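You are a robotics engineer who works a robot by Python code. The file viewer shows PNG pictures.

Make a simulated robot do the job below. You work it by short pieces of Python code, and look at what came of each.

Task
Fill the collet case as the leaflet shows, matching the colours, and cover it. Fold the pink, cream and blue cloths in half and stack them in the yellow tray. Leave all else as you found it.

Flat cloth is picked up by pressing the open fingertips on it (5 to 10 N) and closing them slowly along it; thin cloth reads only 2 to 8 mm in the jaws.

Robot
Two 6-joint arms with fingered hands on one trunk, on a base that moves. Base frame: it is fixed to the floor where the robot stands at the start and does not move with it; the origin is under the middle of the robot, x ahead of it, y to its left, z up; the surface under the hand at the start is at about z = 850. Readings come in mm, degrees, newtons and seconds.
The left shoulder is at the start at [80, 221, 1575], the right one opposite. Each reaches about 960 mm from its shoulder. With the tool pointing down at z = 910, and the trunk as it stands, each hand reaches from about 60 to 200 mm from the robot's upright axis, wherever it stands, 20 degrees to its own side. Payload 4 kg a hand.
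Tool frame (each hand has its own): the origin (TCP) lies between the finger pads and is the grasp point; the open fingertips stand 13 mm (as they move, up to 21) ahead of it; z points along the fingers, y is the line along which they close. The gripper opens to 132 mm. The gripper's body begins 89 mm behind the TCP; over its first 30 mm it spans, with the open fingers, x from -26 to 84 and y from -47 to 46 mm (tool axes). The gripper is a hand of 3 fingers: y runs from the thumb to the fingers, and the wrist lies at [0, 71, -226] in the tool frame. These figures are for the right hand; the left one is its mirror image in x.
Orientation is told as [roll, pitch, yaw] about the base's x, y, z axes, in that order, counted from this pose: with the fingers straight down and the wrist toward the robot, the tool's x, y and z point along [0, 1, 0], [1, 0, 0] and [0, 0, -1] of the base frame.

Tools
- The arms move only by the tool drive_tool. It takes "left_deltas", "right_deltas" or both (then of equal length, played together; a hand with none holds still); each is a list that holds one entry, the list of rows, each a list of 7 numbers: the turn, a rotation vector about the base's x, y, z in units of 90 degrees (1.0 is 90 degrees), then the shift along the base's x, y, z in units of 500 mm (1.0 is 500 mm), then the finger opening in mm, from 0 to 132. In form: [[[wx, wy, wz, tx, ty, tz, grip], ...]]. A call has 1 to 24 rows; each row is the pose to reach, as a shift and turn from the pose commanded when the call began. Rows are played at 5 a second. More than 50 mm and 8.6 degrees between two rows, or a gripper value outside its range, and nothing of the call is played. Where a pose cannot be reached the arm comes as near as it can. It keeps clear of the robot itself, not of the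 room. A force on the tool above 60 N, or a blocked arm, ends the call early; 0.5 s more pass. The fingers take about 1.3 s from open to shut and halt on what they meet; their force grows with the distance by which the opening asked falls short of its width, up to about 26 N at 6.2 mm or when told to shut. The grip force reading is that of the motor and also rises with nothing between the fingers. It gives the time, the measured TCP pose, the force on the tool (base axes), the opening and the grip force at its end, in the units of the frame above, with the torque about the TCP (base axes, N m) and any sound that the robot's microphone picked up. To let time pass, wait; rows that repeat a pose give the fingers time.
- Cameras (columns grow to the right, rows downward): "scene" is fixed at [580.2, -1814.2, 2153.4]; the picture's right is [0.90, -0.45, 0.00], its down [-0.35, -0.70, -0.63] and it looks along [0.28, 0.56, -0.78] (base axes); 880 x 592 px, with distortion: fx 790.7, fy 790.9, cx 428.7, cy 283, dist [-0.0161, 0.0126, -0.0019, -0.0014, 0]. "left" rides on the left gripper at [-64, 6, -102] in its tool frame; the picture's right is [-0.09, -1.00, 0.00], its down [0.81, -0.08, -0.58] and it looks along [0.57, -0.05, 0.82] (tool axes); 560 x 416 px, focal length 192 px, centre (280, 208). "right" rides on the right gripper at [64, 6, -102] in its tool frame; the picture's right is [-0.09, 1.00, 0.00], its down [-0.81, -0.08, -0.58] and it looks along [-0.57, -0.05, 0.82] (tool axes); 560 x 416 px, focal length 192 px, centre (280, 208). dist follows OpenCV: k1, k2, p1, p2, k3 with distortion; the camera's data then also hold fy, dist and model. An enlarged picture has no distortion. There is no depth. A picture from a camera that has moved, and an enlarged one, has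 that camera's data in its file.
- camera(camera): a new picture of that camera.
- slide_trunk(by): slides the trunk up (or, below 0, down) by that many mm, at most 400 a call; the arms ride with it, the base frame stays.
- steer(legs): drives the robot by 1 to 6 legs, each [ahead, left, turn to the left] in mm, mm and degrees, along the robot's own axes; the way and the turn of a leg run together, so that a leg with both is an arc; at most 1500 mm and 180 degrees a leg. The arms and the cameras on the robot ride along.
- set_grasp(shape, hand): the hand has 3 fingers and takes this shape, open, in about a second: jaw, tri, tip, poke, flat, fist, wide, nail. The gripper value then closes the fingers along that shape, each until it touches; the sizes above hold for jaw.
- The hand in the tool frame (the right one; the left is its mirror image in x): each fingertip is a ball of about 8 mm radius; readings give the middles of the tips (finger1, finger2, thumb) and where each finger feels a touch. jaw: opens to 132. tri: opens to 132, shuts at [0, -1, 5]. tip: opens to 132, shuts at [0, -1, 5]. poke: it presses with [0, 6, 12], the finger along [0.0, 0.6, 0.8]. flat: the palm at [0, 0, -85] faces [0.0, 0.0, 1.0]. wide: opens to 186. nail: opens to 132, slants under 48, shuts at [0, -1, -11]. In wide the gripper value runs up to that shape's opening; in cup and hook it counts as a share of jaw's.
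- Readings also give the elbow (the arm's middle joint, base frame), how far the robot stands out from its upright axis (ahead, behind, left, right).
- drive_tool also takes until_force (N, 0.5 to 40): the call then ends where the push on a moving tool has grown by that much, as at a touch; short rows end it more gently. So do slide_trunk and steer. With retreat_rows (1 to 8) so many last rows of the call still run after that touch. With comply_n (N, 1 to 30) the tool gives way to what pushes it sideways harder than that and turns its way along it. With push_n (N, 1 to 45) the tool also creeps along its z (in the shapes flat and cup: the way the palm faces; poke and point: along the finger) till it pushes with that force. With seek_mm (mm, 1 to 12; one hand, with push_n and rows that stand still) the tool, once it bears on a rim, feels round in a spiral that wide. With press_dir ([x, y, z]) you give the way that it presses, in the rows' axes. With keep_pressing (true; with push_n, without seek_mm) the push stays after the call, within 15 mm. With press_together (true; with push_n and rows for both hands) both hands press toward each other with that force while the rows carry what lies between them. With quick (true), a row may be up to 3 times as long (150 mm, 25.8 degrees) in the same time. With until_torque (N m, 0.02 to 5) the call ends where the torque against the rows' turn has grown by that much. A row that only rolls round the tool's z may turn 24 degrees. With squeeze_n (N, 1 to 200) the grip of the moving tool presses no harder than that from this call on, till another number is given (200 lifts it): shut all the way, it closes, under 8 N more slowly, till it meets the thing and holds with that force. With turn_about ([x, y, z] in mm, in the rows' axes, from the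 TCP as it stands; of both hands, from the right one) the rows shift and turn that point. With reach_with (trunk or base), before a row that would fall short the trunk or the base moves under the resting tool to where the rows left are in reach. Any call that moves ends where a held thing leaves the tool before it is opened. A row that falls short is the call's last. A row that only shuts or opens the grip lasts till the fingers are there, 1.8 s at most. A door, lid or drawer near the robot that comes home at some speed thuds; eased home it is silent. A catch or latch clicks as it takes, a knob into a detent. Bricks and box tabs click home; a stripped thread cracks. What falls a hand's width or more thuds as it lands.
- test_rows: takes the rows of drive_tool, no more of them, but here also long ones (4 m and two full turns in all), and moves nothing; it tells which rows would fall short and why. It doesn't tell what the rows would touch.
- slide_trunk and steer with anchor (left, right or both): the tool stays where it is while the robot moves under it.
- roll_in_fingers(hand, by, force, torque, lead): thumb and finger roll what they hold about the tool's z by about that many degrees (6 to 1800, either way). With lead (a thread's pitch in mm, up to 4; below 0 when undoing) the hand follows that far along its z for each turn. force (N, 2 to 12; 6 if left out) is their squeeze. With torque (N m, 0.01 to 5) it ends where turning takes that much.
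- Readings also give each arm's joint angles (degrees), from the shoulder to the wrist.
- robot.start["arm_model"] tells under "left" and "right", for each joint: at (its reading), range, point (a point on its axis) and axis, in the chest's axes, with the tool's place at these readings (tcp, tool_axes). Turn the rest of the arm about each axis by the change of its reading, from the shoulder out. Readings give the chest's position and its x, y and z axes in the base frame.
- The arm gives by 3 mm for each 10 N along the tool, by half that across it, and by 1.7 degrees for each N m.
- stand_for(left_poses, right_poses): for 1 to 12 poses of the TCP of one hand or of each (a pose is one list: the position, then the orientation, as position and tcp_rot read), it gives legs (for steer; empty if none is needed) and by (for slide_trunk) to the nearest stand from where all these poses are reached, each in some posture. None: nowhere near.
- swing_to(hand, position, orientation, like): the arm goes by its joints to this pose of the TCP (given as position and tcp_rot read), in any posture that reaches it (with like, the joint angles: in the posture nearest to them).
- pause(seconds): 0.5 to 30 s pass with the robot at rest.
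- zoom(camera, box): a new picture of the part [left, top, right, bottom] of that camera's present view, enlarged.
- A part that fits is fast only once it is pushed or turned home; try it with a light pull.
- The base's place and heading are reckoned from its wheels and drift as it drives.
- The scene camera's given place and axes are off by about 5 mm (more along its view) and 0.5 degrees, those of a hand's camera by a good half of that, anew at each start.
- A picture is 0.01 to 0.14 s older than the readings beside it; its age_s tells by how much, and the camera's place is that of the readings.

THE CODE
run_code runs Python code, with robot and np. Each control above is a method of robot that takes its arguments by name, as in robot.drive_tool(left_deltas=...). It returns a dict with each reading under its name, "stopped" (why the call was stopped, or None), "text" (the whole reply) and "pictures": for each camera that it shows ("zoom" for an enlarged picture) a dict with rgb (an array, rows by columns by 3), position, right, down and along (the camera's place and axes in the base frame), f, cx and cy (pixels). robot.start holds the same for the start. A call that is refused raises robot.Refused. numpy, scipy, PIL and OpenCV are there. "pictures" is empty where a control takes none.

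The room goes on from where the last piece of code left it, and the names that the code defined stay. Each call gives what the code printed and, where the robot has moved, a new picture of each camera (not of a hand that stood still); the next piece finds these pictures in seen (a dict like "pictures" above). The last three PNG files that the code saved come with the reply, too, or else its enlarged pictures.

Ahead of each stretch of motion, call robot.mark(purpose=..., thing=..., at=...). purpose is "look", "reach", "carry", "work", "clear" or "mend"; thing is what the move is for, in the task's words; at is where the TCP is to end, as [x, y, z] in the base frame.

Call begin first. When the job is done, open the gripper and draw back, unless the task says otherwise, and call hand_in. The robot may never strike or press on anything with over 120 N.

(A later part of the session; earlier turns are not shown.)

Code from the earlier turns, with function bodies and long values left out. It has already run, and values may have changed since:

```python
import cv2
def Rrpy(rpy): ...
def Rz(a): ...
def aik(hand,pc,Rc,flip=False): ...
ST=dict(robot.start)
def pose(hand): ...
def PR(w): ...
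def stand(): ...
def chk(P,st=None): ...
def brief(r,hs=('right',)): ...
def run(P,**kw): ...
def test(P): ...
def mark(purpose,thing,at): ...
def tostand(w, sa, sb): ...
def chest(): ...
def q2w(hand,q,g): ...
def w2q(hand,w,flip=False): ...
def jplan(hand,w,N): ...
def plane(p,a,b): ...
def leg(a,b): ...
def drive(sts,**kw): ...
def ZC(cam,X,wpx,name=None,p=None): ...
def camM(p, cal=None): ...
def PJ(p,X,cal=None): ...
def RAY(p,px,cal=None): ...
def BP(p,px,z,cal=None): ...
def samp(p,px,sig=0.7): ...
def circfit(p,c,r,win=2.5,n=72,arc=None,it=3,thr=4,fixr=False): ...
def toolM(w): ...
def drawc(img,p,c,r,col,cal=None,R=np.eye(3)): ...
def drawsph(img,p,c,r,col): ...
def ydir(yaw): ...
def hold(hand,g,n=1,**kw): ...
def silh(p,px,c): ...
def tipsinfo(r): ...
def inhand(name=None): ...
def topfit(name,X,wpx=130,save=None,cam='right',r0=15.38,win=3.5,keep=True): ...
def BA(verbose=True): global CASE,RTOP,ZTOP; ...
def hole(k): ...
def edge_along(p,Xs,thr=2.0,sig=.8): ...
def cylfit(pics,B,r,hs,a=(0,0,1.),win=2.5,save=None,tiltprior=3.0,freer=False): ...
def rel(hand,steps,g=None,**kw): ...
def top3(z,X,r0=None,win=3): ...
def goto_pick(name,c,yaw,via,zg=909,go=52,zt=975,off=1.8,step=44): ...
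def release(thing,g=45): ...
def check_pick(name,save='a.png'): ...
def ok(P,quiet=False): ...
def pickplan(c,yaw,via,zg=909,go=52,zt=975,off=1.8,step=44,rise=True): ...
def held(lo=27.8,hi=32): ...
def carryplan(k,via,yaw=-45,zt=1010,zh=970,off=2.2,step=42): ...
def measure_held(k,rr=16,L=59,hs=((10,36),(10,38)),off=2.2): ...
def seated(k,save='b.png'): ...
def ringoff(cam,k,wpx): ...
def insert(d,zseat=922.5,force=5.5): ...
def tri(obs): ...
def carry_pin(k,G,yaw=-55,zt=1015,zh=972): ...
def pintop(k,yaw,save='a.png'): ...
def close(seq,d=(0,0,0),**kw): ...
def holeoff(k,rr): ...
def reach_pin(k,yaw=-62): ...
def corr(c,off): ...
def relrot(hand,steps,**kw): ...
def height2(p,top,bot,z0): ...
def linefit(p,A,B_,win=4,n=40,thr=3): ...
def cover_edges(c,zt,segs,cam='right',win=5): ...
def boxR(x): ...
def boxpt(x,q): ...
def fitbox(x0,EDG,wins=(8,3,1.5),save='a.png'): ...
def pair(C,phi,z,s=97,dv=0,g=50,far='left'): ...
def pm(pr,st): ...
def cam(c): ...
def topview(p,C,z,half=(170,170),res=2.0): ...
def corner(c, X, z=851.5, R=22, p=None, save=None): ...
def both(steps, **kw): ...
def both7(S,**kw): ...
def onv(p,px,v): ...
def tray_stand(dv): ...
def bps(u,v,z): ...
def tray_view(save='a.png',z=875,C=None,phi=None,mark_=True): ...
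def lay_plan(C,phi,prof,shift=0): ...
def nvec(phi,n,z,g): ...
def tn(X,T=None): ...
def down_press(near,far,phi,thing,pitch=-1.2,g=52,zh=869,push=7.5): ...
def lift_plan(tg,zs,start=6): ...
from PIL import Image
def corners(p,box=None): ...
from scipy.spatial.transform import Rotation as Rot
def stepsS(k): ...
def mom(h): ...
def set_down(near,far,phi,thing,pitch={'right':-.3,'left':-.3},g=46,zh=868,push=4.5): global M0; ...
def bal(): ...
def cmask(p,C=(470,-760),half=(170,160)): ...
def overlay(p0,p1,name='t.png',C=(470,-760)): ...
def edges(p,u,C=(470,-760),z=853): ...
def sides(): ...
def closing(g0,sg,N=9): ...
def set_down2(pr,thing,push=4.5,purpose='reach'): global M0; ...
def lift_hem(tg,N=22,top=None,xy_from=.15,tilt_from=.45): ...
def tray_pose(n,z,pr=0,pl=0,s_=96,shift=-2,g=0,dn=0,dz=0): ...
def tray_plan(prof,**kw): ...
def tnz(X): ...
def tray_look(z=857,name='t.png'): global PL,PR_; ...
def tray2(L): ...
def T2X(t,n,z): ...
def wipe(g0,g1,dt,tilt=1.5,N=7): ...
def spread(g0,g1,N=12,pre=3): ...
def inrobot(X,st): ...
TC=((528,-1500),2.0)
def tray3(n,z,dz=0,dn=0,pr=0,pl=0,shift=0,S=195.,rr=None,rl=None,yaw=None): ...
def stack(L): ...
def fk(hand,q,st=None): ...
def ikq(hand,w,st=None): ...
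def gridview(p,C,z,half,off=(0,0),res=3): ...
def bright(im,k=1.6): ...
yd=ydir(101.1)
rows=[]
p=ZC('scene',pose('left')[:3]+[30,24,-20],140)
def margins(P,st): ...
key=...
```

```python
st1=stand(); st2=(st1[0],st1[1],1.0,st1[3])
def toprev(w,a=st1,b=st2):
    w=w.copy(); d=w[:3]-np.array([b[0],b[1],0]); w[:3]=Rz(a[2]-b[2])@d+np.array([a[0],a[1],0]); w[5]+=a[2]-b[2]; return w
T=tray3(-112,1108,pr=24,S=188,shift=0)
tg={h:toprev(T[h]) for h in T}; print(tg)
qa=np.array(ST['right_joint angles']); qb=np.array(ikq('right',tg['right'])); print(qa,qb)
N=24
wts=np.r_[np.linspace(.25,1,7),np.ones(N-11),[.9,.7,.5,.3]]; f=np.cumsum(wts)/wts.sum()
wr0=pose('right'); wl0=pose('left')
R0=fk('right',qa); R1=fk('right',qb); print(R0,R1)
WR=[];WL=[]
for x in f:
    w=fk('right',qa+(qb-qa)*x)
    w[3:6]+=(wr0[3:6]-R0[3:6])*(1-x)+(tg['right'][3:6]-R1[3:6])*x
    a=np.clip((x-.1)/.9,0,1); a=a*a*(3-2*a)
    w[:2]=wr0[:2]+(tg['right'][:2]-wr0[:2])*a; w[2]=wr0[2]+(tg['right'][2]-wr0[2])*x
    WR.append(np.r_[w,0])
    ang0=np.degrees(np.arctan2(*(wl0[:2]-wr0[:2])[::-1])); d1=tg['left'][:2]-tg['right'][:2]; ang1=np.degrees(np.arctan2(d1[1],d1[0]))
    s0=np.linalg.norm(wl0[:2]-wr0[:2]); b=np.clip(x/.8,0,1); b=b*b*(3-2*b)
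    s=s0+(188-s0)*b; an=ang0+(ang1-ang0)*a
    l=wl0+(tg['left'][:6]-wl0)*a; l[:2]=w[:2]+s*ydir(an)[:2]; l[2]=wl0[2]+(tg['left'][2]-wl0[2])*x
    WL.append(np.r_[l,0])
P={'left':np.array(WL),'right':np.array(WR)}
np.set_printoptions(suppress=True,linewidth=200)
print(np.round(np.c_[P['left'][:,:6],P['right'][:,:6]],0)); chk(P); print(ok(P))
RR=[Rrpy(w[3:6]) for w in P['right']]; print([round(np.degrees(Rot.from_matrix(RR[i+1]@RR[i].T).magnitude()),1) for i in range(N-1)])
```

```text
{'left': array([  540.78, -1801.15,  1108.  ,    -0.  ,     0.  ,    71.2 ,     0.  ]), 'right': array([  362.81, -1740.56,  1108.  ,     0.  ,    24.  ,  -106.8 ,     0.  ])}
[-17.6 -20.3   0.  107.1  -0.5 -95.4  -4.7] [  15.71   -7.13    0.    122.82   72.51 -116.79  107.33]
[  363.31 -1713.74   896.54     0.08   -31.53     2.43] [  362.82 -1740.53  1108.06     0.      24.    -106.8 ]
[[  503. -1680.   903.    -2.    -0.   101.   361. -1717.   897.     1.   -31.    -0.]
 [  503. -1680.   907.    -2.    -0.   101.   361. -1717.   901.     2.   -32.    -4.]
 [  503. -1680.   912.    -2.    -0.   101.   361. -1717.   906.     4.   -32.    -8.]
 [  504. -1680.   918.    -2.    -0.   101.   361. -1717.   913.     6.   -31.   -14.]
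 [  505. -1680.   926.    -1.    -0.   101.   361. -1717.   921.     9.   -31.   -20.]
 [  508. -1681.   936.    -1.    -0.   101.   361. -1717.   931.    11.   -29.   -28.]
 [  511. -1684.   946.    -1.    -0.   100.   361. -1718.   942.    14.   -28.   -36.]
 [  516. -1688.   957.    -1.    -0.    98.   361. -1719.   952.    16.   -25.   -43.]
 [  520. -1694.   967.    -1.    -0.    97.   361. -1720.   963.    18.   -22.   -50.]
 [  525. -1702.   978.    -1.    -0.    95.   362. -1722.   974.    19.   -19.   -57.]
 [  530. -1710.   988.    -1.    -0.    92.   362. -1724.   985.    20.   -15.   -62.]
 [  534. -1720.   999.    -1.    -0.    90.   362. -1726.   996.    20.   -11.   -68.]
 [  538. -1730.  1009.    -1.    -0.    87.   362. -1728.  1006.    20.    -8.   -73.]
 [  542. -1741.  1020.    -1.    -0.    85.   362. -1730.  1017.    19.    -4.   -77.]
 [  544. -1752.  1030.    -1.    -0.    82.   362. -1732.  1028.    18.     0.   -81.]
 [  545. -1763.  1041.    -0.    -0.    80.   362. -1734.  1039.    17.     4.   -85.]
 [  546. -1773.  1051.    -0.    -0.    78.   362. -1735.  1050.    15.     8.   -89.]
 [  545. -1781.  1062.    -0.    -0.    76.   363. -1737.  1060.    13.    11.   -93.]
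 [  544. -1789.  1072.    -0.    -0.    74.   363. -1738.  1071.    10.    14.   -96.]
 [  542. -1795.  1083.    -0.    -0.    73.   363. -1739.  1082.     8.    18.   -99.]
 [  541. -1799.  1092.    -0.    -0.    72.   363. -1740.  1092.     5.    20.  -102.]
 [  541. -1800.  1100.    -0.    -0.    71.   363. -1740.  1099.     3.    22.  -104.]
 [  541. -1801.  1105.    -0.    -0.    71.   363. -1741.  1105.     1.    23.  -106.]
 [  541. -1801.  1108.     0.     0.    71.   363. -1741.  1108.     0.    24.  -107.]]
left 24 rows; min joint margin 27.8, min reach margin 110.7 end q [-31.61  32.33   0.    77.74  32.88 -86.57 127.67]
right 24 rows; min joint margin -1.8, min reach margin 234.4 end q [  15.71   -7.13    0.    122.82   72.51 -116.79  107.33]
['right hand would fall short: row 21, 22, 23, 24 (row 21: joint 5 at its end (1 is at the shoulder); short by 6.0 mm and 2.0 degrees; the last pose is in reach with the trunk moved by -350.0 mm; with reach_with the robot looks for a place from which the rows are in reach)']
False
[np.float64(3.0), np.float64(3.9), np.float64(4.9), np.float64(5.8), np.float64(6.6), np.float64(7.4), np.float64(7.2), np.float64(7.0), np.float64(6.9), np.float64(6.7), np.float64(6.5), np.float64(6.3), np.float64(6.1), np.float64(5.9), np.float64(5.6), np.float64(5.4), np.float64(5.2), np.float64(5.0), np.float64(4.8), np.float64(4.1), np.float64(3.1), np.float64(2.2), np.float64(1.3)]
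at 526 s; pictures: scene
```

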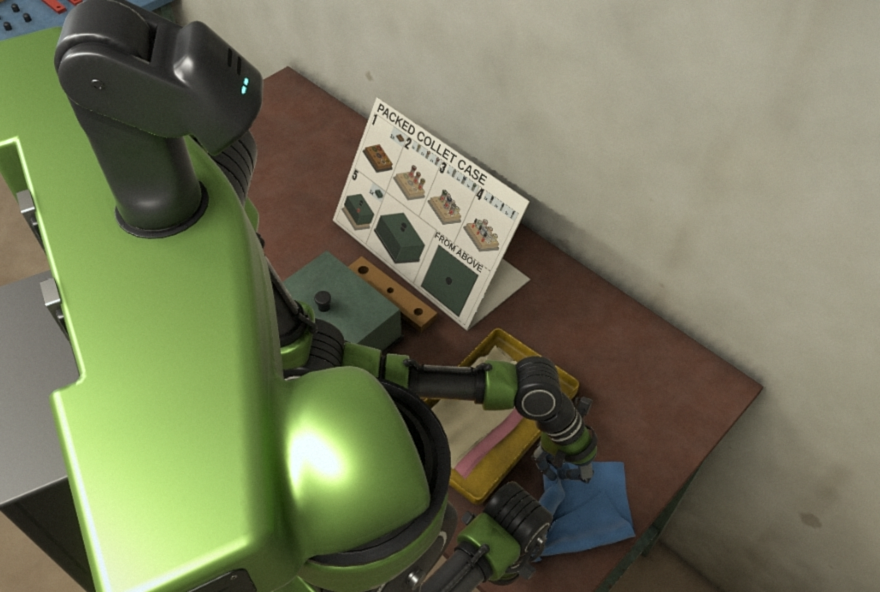

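```python
def mg(h,w,st):
    pc=Rz(-st[2])@(w[:3]-np.array([st[0],st[1],st[3]]))-np.array([5,0,0]); a=aik(h,pc,Rz(-st[2])@Rrpy(w[3:6])); return a
for n,z in ((-112,1105),(-131,1072),(-88,1058)):
    print(n,z)
    for rr in (-10,0,10,20):
        print(rr,[ (round(mg('right',tray3(n,z,pr=pr,rr=rr,S=188)['right'],st2)[1],1)) for pr in (-10,0,10,20,30)])
print(mg('right',tray3(-112,1105,pr=10,rr=10,S=188)['right'],st2))
print(np.round(Rrpy([10,10,-88]),2))
```

```text
-112 1105
-10 [np.float64(-9.6), np.float64(-8.3), np.float64(-7.3), np.float64(-6.7), np.float64(-6.6)]
0 [np.float64(-3.2), np.float64(-2.2), np.float64(-1.7), np.float64(-1.6), np.float64(-1.8)]
10 [np.float64(5.1), np.float64(5.7), np.float64(5.4), np.float64(4.6), np.float64(3.6)]
20 [np.float64(6.4), np.float64(7.4), np.float64(10.1), np.float64(11.7), np.float64(9.5)]
-131 1072
-10 [np.float64(-6.6), np.float64(-6.5), np.float64(-6.7), np.float64(-7.3), np.float64(-8.1)]
0 [np.float64(0.2), np.float64(-0.1), np.float64(-1.0), np.float64(-2.1), np.float64(-3.4)]
10 [np.float64(8.8), np.float64(7.8), np.float64(6.0), np.float64(3.9), np.float64(1.7)]
20 [np.float64(10.5), np.float64(12.0), np.float64(14.0), np.float64(10.5), np.float64(7.3)]
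-88 1058
-10 [np.float64(-0.8), np.float64(-0.1), np.float64(0.0), np.float64(-0.4), np.float64(-1.4)]
0 [np.float64(6.2), np.float64(6.8), np.float64(6.5), np.float64(5.5), np.float64(4.0)]
10 [np.float64(15.1), np.float64(15.5), np.float64(14.4), np.float64(12.5), np.float64(10.0)]
20 [np.float64(13.1), np.float64(13.9), np.float64(16.3), np.float64(20.2), np.float64(16.7)]
(array([   8.56,  -13.44,    0.  ,  133.26,   55.41, -109.59,  100.53]), np.float64(5.405984482437546), np.float64(365.45618286716876))
[[ 0.99  0.03  0.17]
 [ 0.   -0.98  0.18]
 [ 0.17 -0.17 -0.97]]
at 526 s; pictures: none, as the robot has not moved
```

```python
T=tray3(-112,1108,pr=6,rr=11,S=188,shift=0)
tg={h:toprev(T[h]) for h in T}
qb=np.array(ikq('right',tg['right'])); R1=fk('right',qb)
WR=[];WL=[]
for x in f:
    w=fk('right',qa+(qb-qa)*x)
    w[3:6]+=(wr0[3:6]-R0[3:6])*(1-x)+(tg['right'][3:6]-R1[3:6])*x
    a=np.clip((x-.1)/.9,0,1); a=a*a*(3-2*a)
    w[:2]=wr0[:2]+(tg['right'][:2]-wr0[:2])*a; w[2]=wr0[2]+(tg['right'][2]-wr0[2])*x
    WR.append(np.r_[w,0])
    b=np.clip(x/.8,0,1); b=b*b*(3-2*b)
    s=s0+(188-s0)*b; an=ang0+(ang1-ang0)*a
    l=wl0+(tg['left'][:6]-wl0)*a; l[:2]=w[:2]+s*ydir(an)[:2]; l[2]=wl0[2]+(tg['left'][2]-wl0[2])*x
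    WL.append(np.r_[l,0])
P={'left':np.array(WL),'right':np.array(WR)}
print(np.round(P['right'][::3,:6],0)); chk(P); good=ok(P); print(good)
if good:
    mark('carry','blue cloth',tg['right'])
    r=run(P)
    print(ST['right_fingertips'],ST['left_fingertips'])
    p=ZC('scene',(470,-1750,1000),300); Image.fromarray(bright(p['rgb'],1.3)).save('c.png')
```

```text
[[  361. -1717.   897.     1.   -32.     0.]
 [  361. -1717.   913.     4.   -33.   -11.]
 [  361. -1718.   942.    11.   -32.   -31.]
 [  362. -1722.   974.    17.   -28.   -52.]
 [  362. -1728.  1006.    20.   -21.   -69.]
 [  362. -1734.  1039.    20.   -12.   -83.]
 [  363. -1738.  1071.    17.    -3.   -95.]
 [  363. -1740.  1099.    13.     4.  -104.]]
left 24 rows; min joint margin 27.8, min reach margin 110.7 end q [-31.61  32.33   0.    77.74  32.88 -86.57 127.67]
right 24 rows; min joint margin 6.0, min reach margin 234.6 end q [   5.54  -13.79    0.    135.26   50.73 -108.95  101.01]
True
t=532.0 stopped=None | left [  541.6  -1801.79  1107.7     -0.2     -0.2     71.5 ] F=[1.43 0.46 0.5 ] M=[0.05 0.45 0.01] w=9.0 gf=17.0 | right [  362.99 -1740.92  1107.9     10.7      6.1   -106.7 ] F=[ 1.58  0.3  -0.8 ] M=[-0.09  0.04 -0.04] w=6.7 gf=18.1
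[[12.2, 5.8, 2.9], [-12.7, 5.7, 3.1], [0.3, -6.2, 1.3]] [[-12.8, 9.0, 3.5], [11.6, 7.9, 3.2], [-0.5, -7.0, 0.3]]
at 532 s; pictures: scene, right, left, c.png
```

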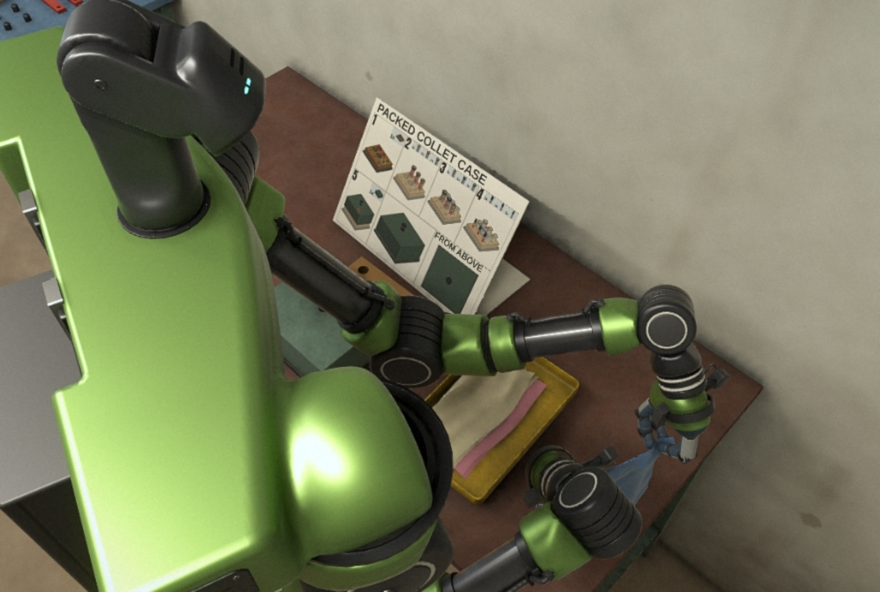

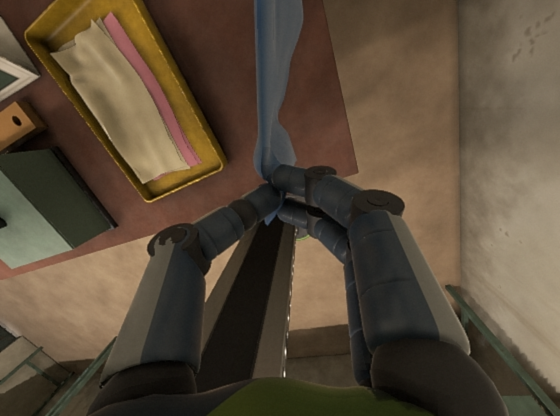

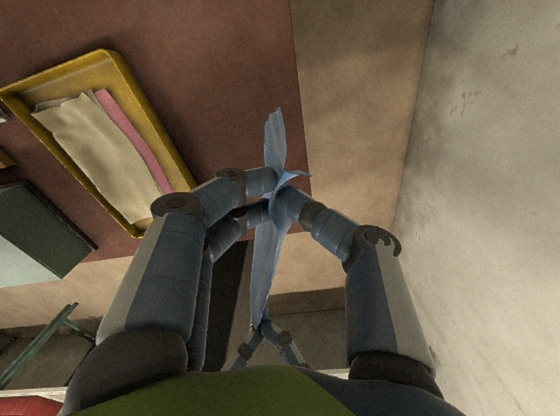

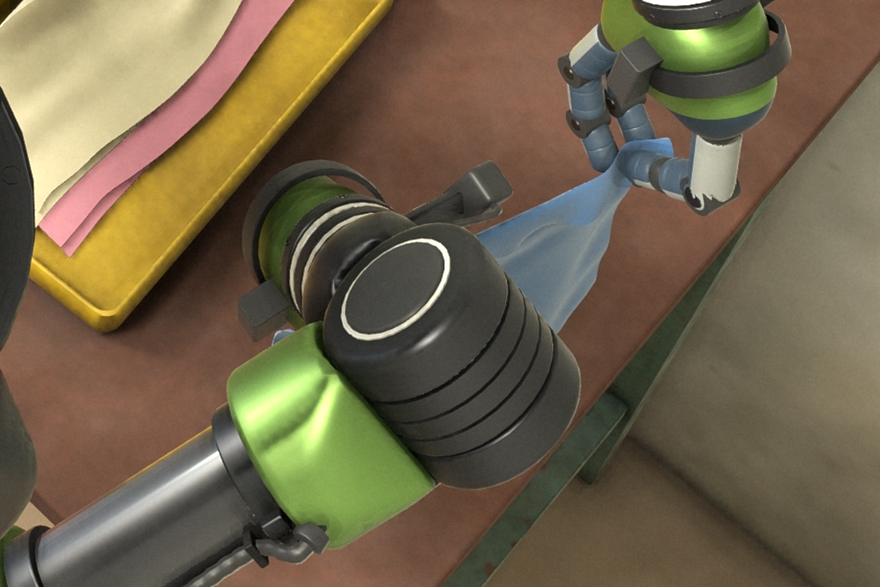

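```python
mark('carry','blue cloth',T['right'])
r=drive([(st2[0],st2[1],1.0)])
print(pose('left'),pose('right'),tnz(np.array([pose('left')[:3],pose('right')[:3]])))
tray_view('t.png',C=TC[0],phi=TC[1])
p=ZC('scene',(560,-1590,980),300); Image.fromarray(bright(p['rgb'],1.3)).save('c.png')
```

```text
legs [[ 0.   0.  20.8]] stand [   56.96 -1474.16     0.9   1546.4 ]
t=533.9 stopped=None | right [  438.64 -1614.57  1107.9     10.7      6.2    -85.6 ] F=[ 1.08  0.69 -0.7 ] M=[-0.09 -0.01 -0.04] w=6.6 gf=18.3 | left [  627.23 -1607.48  1107.6     -0.2     -0.2     92.5 ] F=[1.05 0.91 0.6 ] M=[-0.12  0.44  0.01] w=9.0 gf=17.2
[  627.23 -1607.48  1107.6     -0.2     -0.2     92.5 ] [  438.64 -1614.57  1107.9     10.7      6.2    -85.6 ] [[  95.4 -110.9 1107.6]
 [ -93.3 -111.4 1107.9]]
at 535 s; pictures: scene, right, left, t.png, c.png
```

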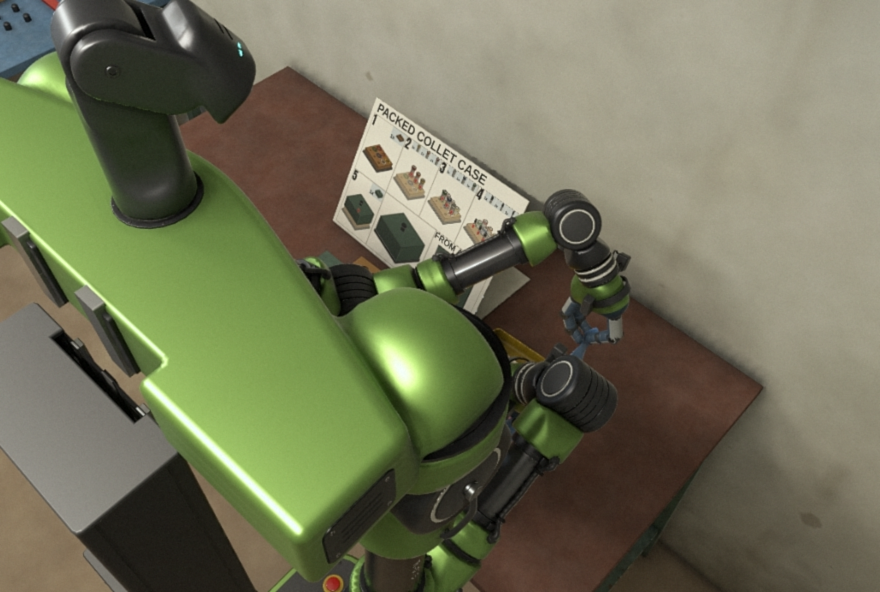

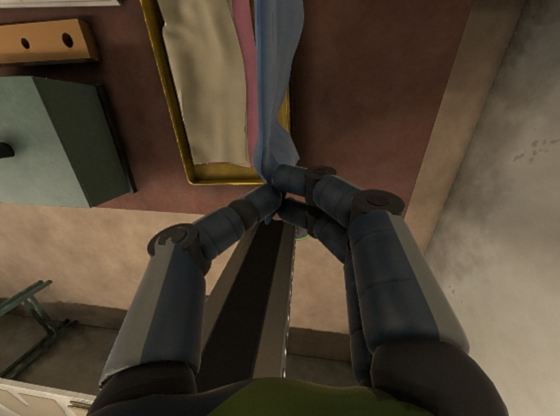

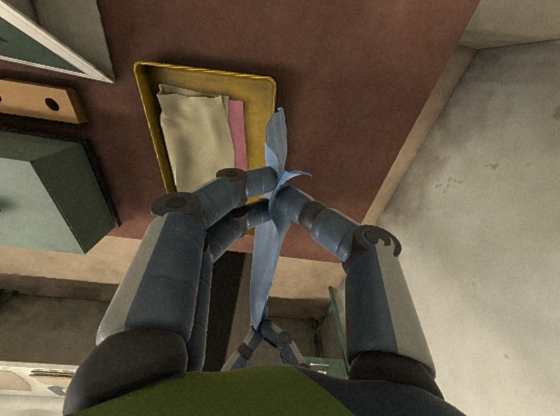

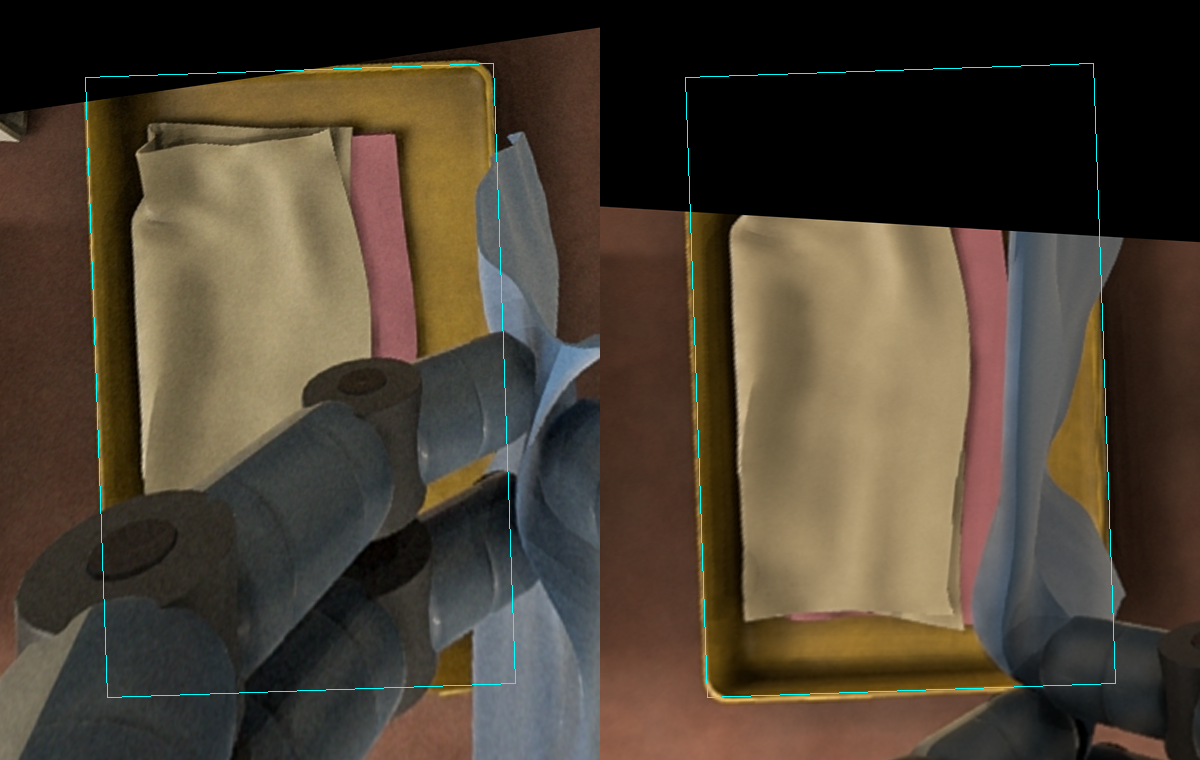

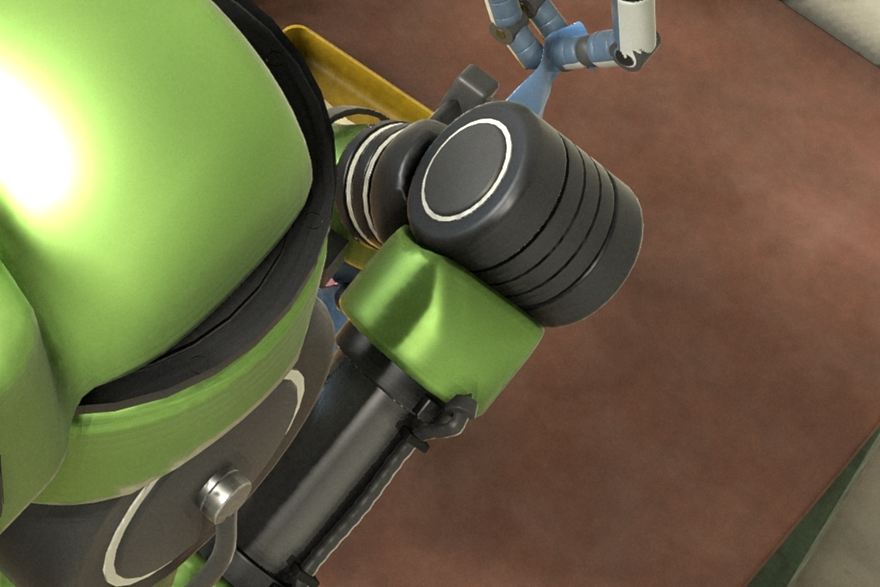

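```python
Z1=ZC('left',T2X(110,-112,890),90); Z2=ZC('left',T2X(-110,-112,930),150); Z3=ZC('right',T2X(-110,-112,890),110); Z4=ZC('right',T2X(0,-112,900),160)
Image.fromarray(np.vstack([np.hstack([bright(Z1['rgb'],1.8),bright(Z2['rgb'],1.8)]),np.hstack([bright(Z3['rgb'],2),bright(Z4['rgb'],2)])])).save('a.png'); print(Z1['rgb'].shape)
```

```text
(416, 560, 3)
at 536 s; pictures: a.png
```

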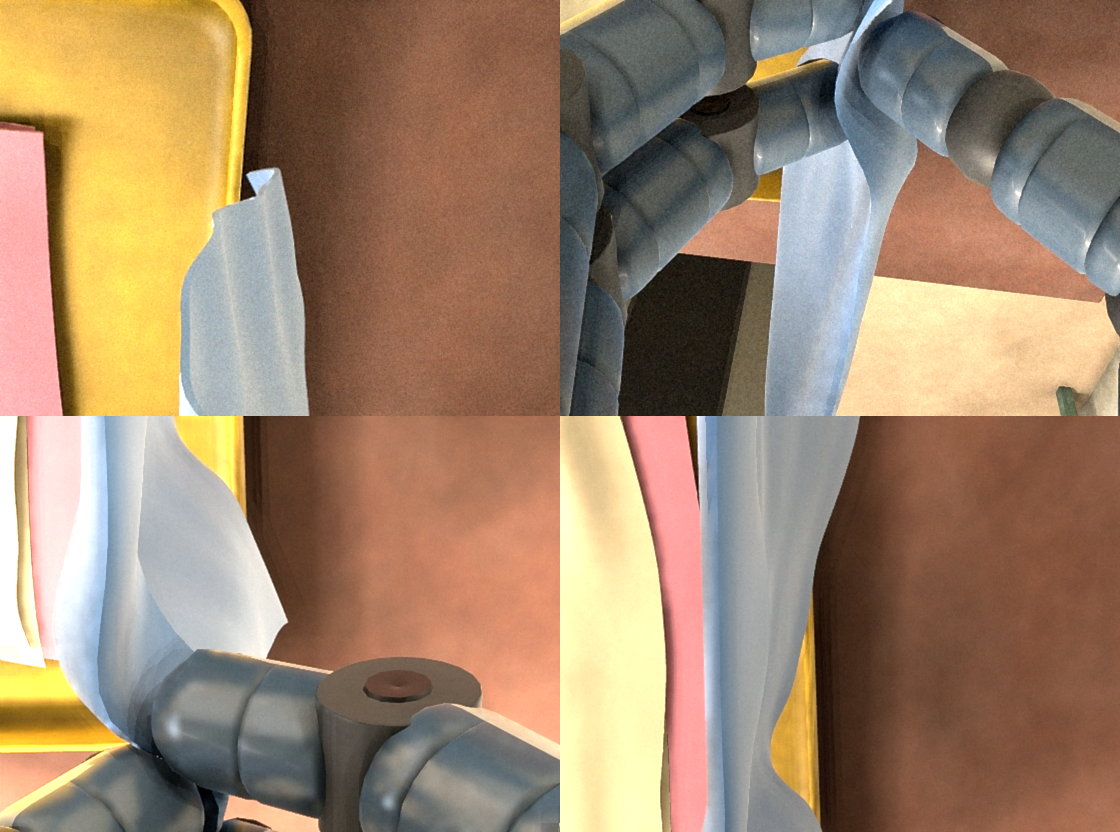

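```python
for z in (880,890,900,910,920):
    print(z,'far',tnz(BP(Z1,[(248,175),(278,168)],z)).tolist(),'near',tnz(BP(Z3,[(287,206)],z)).tolist())
print(tnz(RAY(Z1,[(0,0)])[0]),tnz(RAY(Z3,[(0,0)])[0]))
Z5=ZC('scene',T2X(-115,-112,900)+[30,24,0],100); Z6=ZC('right',T2X(90,-112,900),140)
Image.fromarray(bright(Z5['rgb'],1.8)).save('b.png'); Image.fromarray(bright(Z6['rgb'],1.8)).save('a.png')
```

```text
880 far [[118.2, -103.4, 880.0], [120.5, -110.7, 880.0]] near [[-111.7, -115.1, 880.0]]
890 far [[119.5, -103.5, 890.0], [121.7, -110.5, 890.0]] near [[-109.9, -115.5, 890.0]]
900 far [[120.8, -103.6, 900.0], [123.0, -110.4, 900.0]] near [[-108.1, -115.9, 900.0]]
910 far [[122.1, -103.7, 910.0], [124.2, -110.3, 910.0]] near [[-106.3, -116.3, 910.0]]
920 far [[123.4, -103.8, 920.0], [125.4, -110.2, 920.0]] near [[-104.5, -116.6, 920.0]]
[[ 161.4 -106.6 1211.9]] [[ -50.5 -128.4 1216.9]]
at 536 s; pictures: b.png, a.png
```

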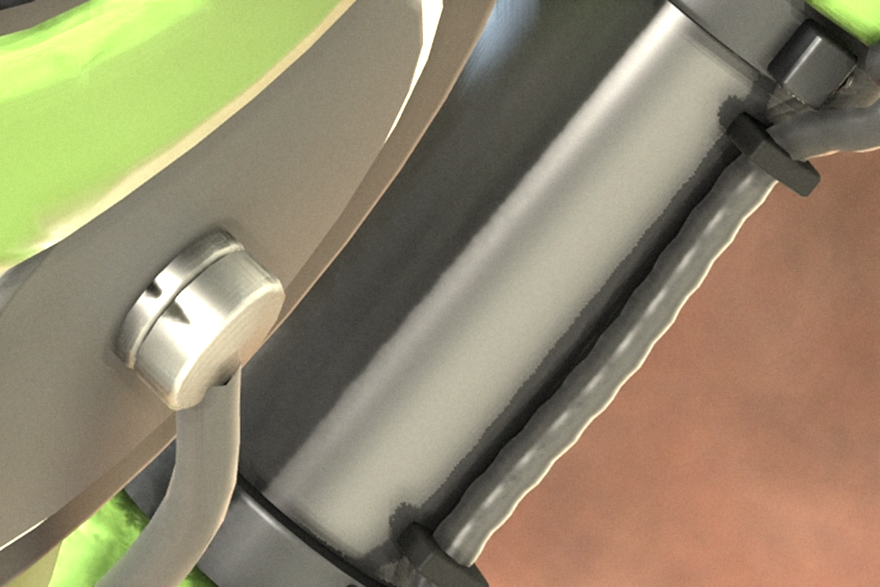

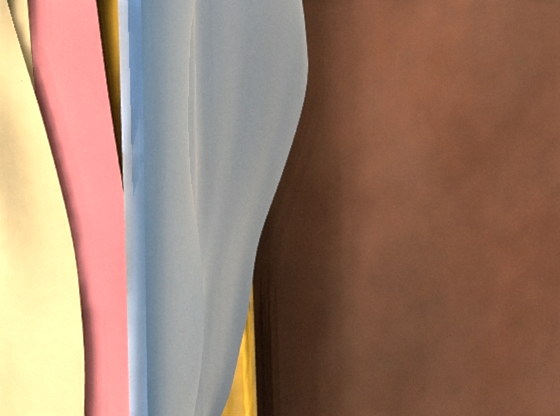

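```python
nv=ydir(TC[1]+90); tv=ydir(TC[1])
seq=[(-114,1103,2),(-120,1092,4),(-126,1079,6),(-130,1067,8),(-130,1059,8),(-125,1055,8),(-115,1052,8),(-102,1050,8),(-87,1048,8),(-71,1046,8),(-55,1044,8),(-40,1042,8),(-28,1040,8),(-20,1039,8)]
L_=[]
for i,(n,z,dz) in enumerate(seq):
    x=i/(len(seq)-1)
    L_.append(tray3(n,z,dz=dz,pr=6*(1-x),rr=11-8*max(0,(x-.4)/.6),rl=0,S=189+3*min(1,x*3),shift=1-5*min(1,x*2)))
P=stack(L_); chk(P); good=ok(P); print(good)
if good:
    mark('carry','blue cloth into yellow tray',P['right'][-1])
    r=run(P); tray_look(866,'t.png')
```

```text
left 14 rows; min joint margin 28.1, min reach margin 88.1 end q [-22.9   23.02   0.    81.76  36.02 -86.86 117.9 ]
right 14 rows; min joint margin 6.7, min reach margin 307.4 end q [-18.22 -11.2    0.   122.3   37.88 -94.85 112.99]
True
t=539.4 stopped=None | left [  620.13 -1515.99  1042.8      0.2      0.1     92.  ] F=[-0.66  0.54  0.7 ] M=[-0.06  0.4   0.  ] w=9.0 gf=17.0 | right [  428.96 -1522.61  1035.1      3.2     -0.2    -86.2 ] F=[ 2.78  0.1  -0.5 ] M=[-0.   -0.03 -0.01] w=6.6 gf=17.7
at 540 s; pictures: scene, right, left, t.png
```

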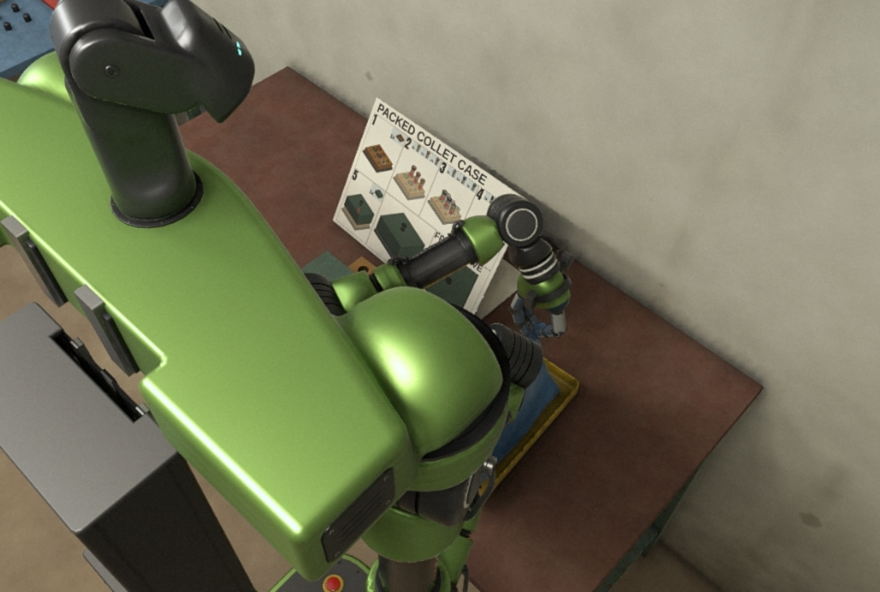

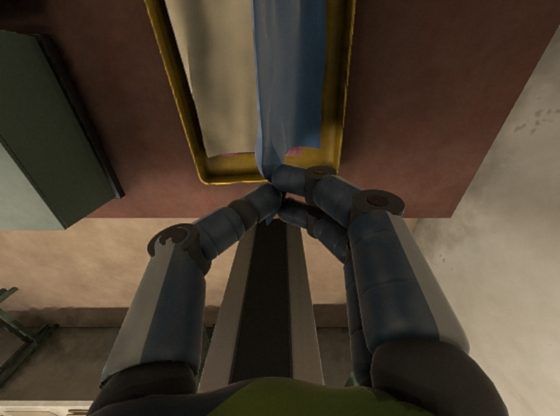

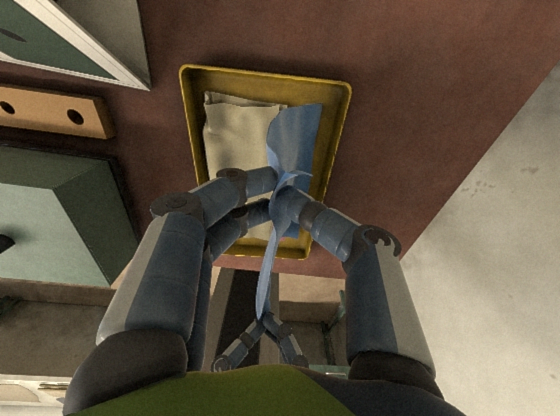

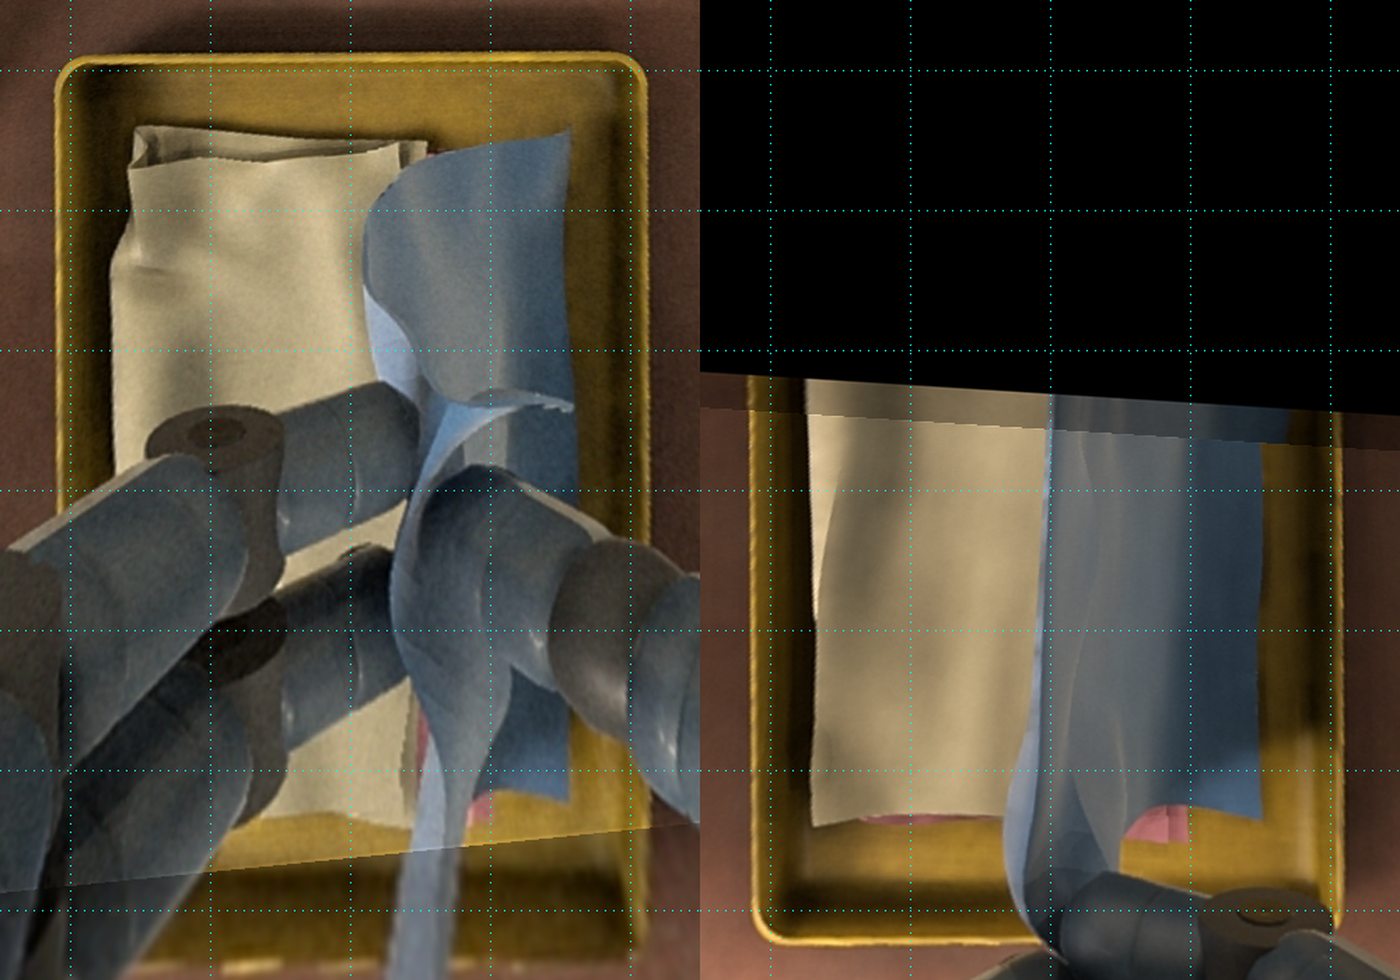

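```python
seq=[(-16,1039),(-8,1039),(2,1038),(12,1036),(22,1030),(32,1021),(42,1011),(51,1002),(57,996),(60,993)]
L_=[]
for i,(n,z) in enumerate(seq):
    x=(i+1)/len(seq)
    L_.append(tray3(n,z,dz=8,pr=0,rr=3*(1-x),rl=0,S=192-2*min(1,x*3),shift=-4-1*x))
P=stack(L_); chk(P); good=ok(P); print(good)
if good:
    mark('work','fold blue cloth',P['right'][-1])
    r=run(P); tray_look(862,'t.png')
```

```text
left 10 rows; min joint margin 25.7, min reach margin 130.4 end q [-14.48  17.54   0.    82.19  38.26 -87.83 108.29]
right 10 rows; min joint margin 20.3, min reach margin 244.9 end q [-30.68  -5.99   0.   109.62  35.11 -83.85 120.05]
True
t=542.8 stopped=None | left [  616.01 -1436.1    997.2     -0.1     -0.3     92.  ] F=[0.32 0.31 0.8 ] M=[-0.03  0.44  0.01] w=9.0 gf=16.8 | right [  426.29 -1443.74   989.3      0.       0.2    -85.9 ] F=[ 1.9  -0.02  0.1 ] M=[-0.02 -0.05  0.  ] w=6.6 gf=17.7
at 543 s; pictures: scene, right, left, t.png
```

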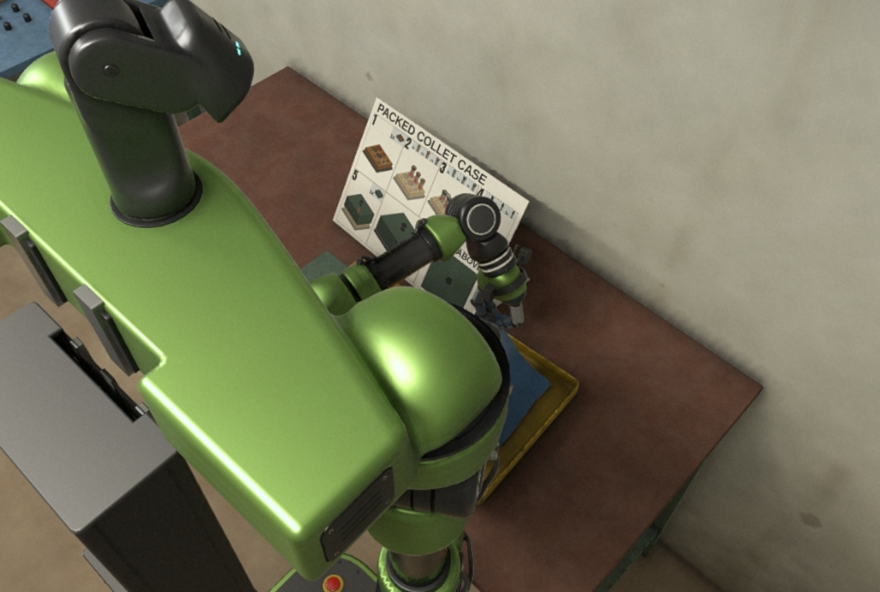

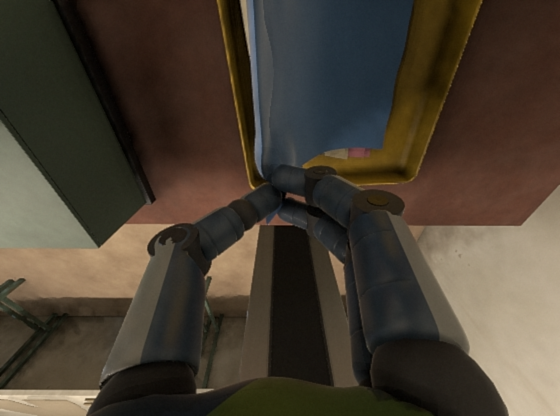

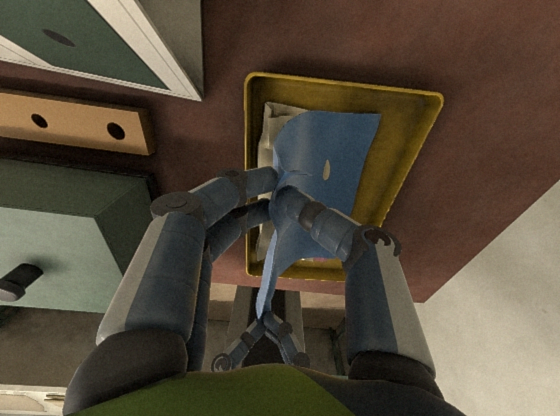

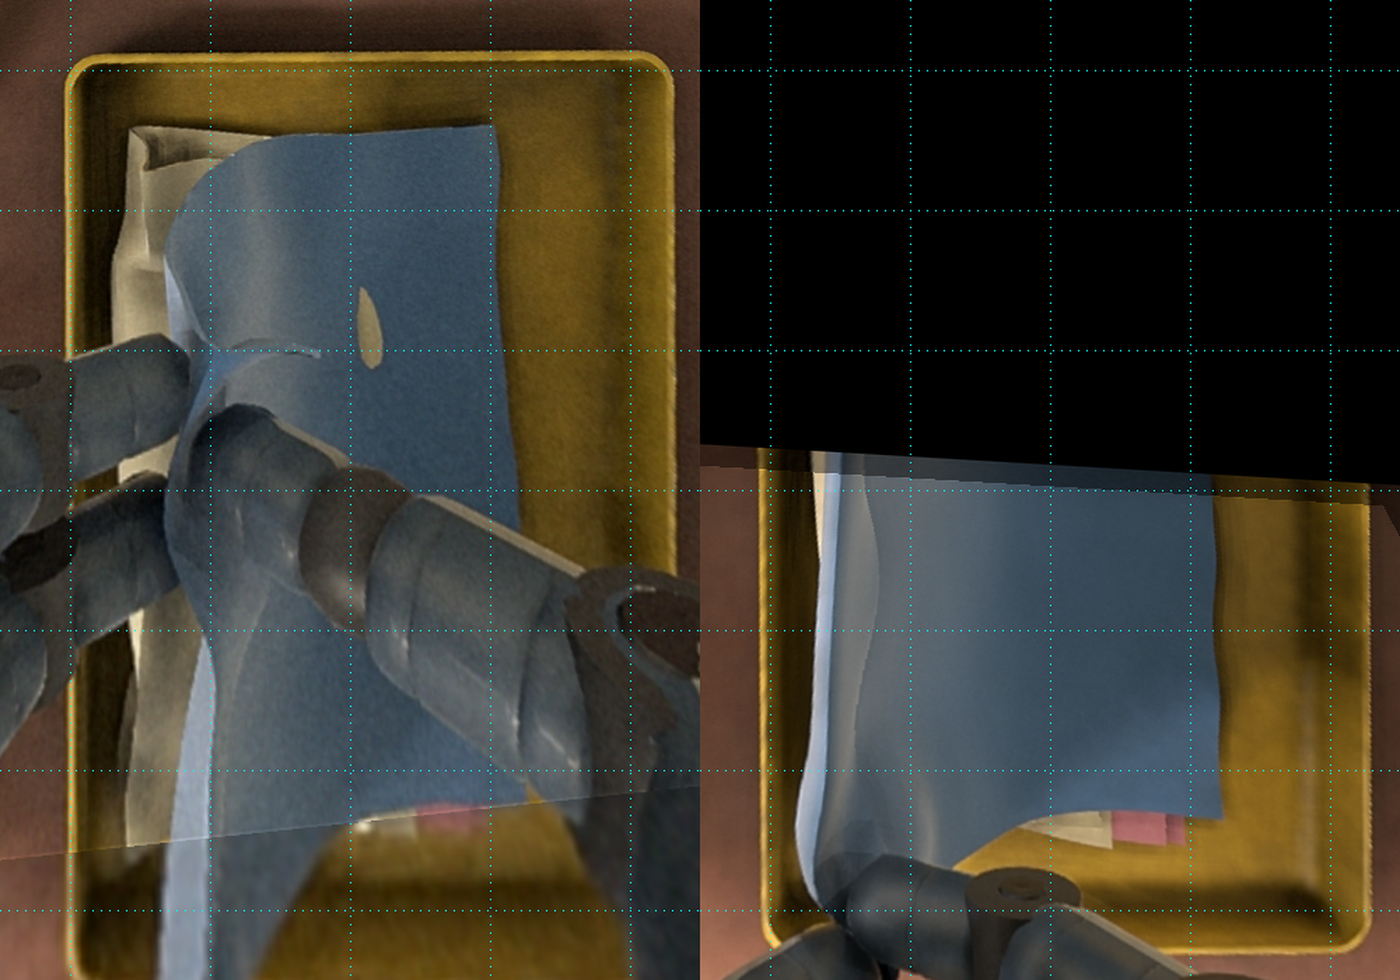

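```python
Z1=ZC('left',T2X(60,0,866),90); Z2=ZC('left',T2X(110,50,866),90); Z3=ZC('right',T2X(-115,-15,864),100); Z4=ZC('scene',T2X(80,-10,864)+[30,24,0],90)
a=cv2.resize(bright(Z4['rgb'],1.8),(620,416))[:, :560]
Image.fromarray(np.vstack([np.hstack([bright(Z1['rgb'],2),bright(Z2['rgb'],2)]),np.hstack([bright(Z3['rgb'],2.2),a])])).resize((1400,1040),Image.LANCZOS).save('a.png')
```

```text
at 543 s; pictures: a.png
```

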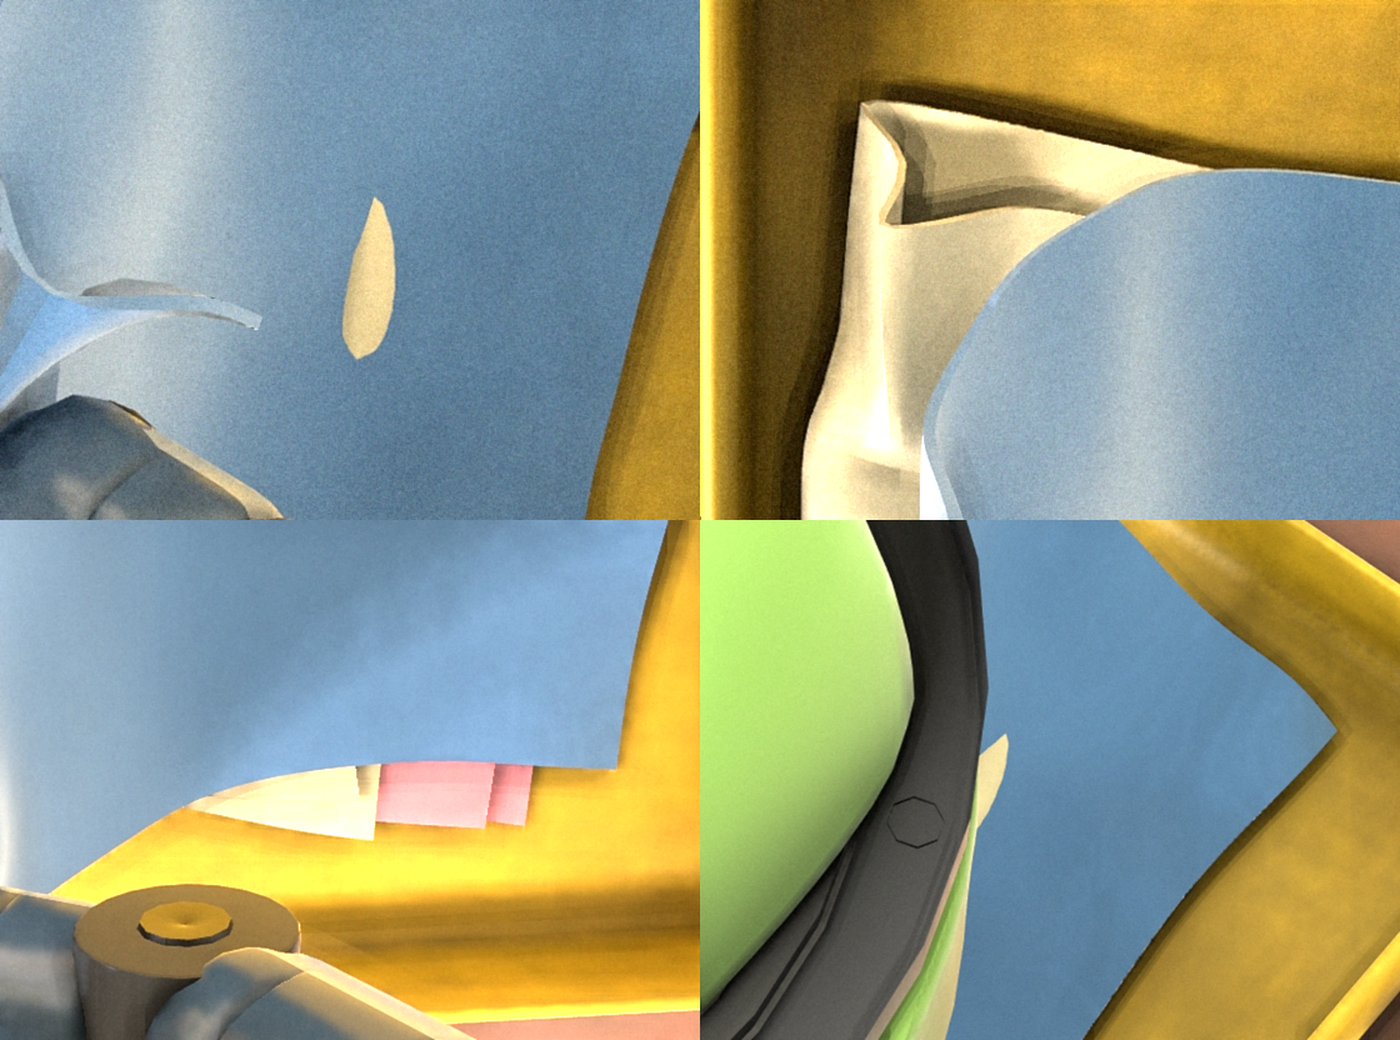

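```python
seq=[(63,989,8,-5),(70,979,8,-4),(78,966,8,-3),(85,951,8,-2),(90,936,7,-1),(90,924,6,0),(84,917,6,1),(73,917,5,2),(60,919,4,3),(46,920,4,4),(32,918,3,5),(19,914,2,5),(8,908,1,5),(1,904,0,5),(-2,902,0,5)]
P=stack([tray3(n,z,dz=dz,pr=0,rr=0,rl=0,S=190,shift=s) for n,z,dz,s in seq]); chk(P); good=ok(P); print(good)
if good:
    mark('work','fold blue cloth',P['right'][-1])
    r=run(P); tray_look(864,'t.png')
```

```text
left 15 rows; min joint margin 27.4, min reach margin 50.7 end q [-20.75  24.75   0.    55.36  39.85 -68.6  100.7 ]
right 15 rows; min joint margin 31.9, min reach margin 178.4 end q [-20.24  -8.54   0.    97.56  38.96 -78.44 102.76]
True
t=546.2 stopped=None | left [  627.82 -1499.18   902.1      0.       0.4     92.  ] F=[-0.18  1.33  1.3 ] M=[-0.17  0.37  0.01] w=9.0 gf=17.2 | right [  438.06 -1504.17   902.1     -0.4      0.     -85.9 ] F=[1.97 0.8  0.  ] M=[-0.16 -0.03  0.  ] w=6.6 gf=17.9
at 546 s; pictures: scene, right, left, t.png
```

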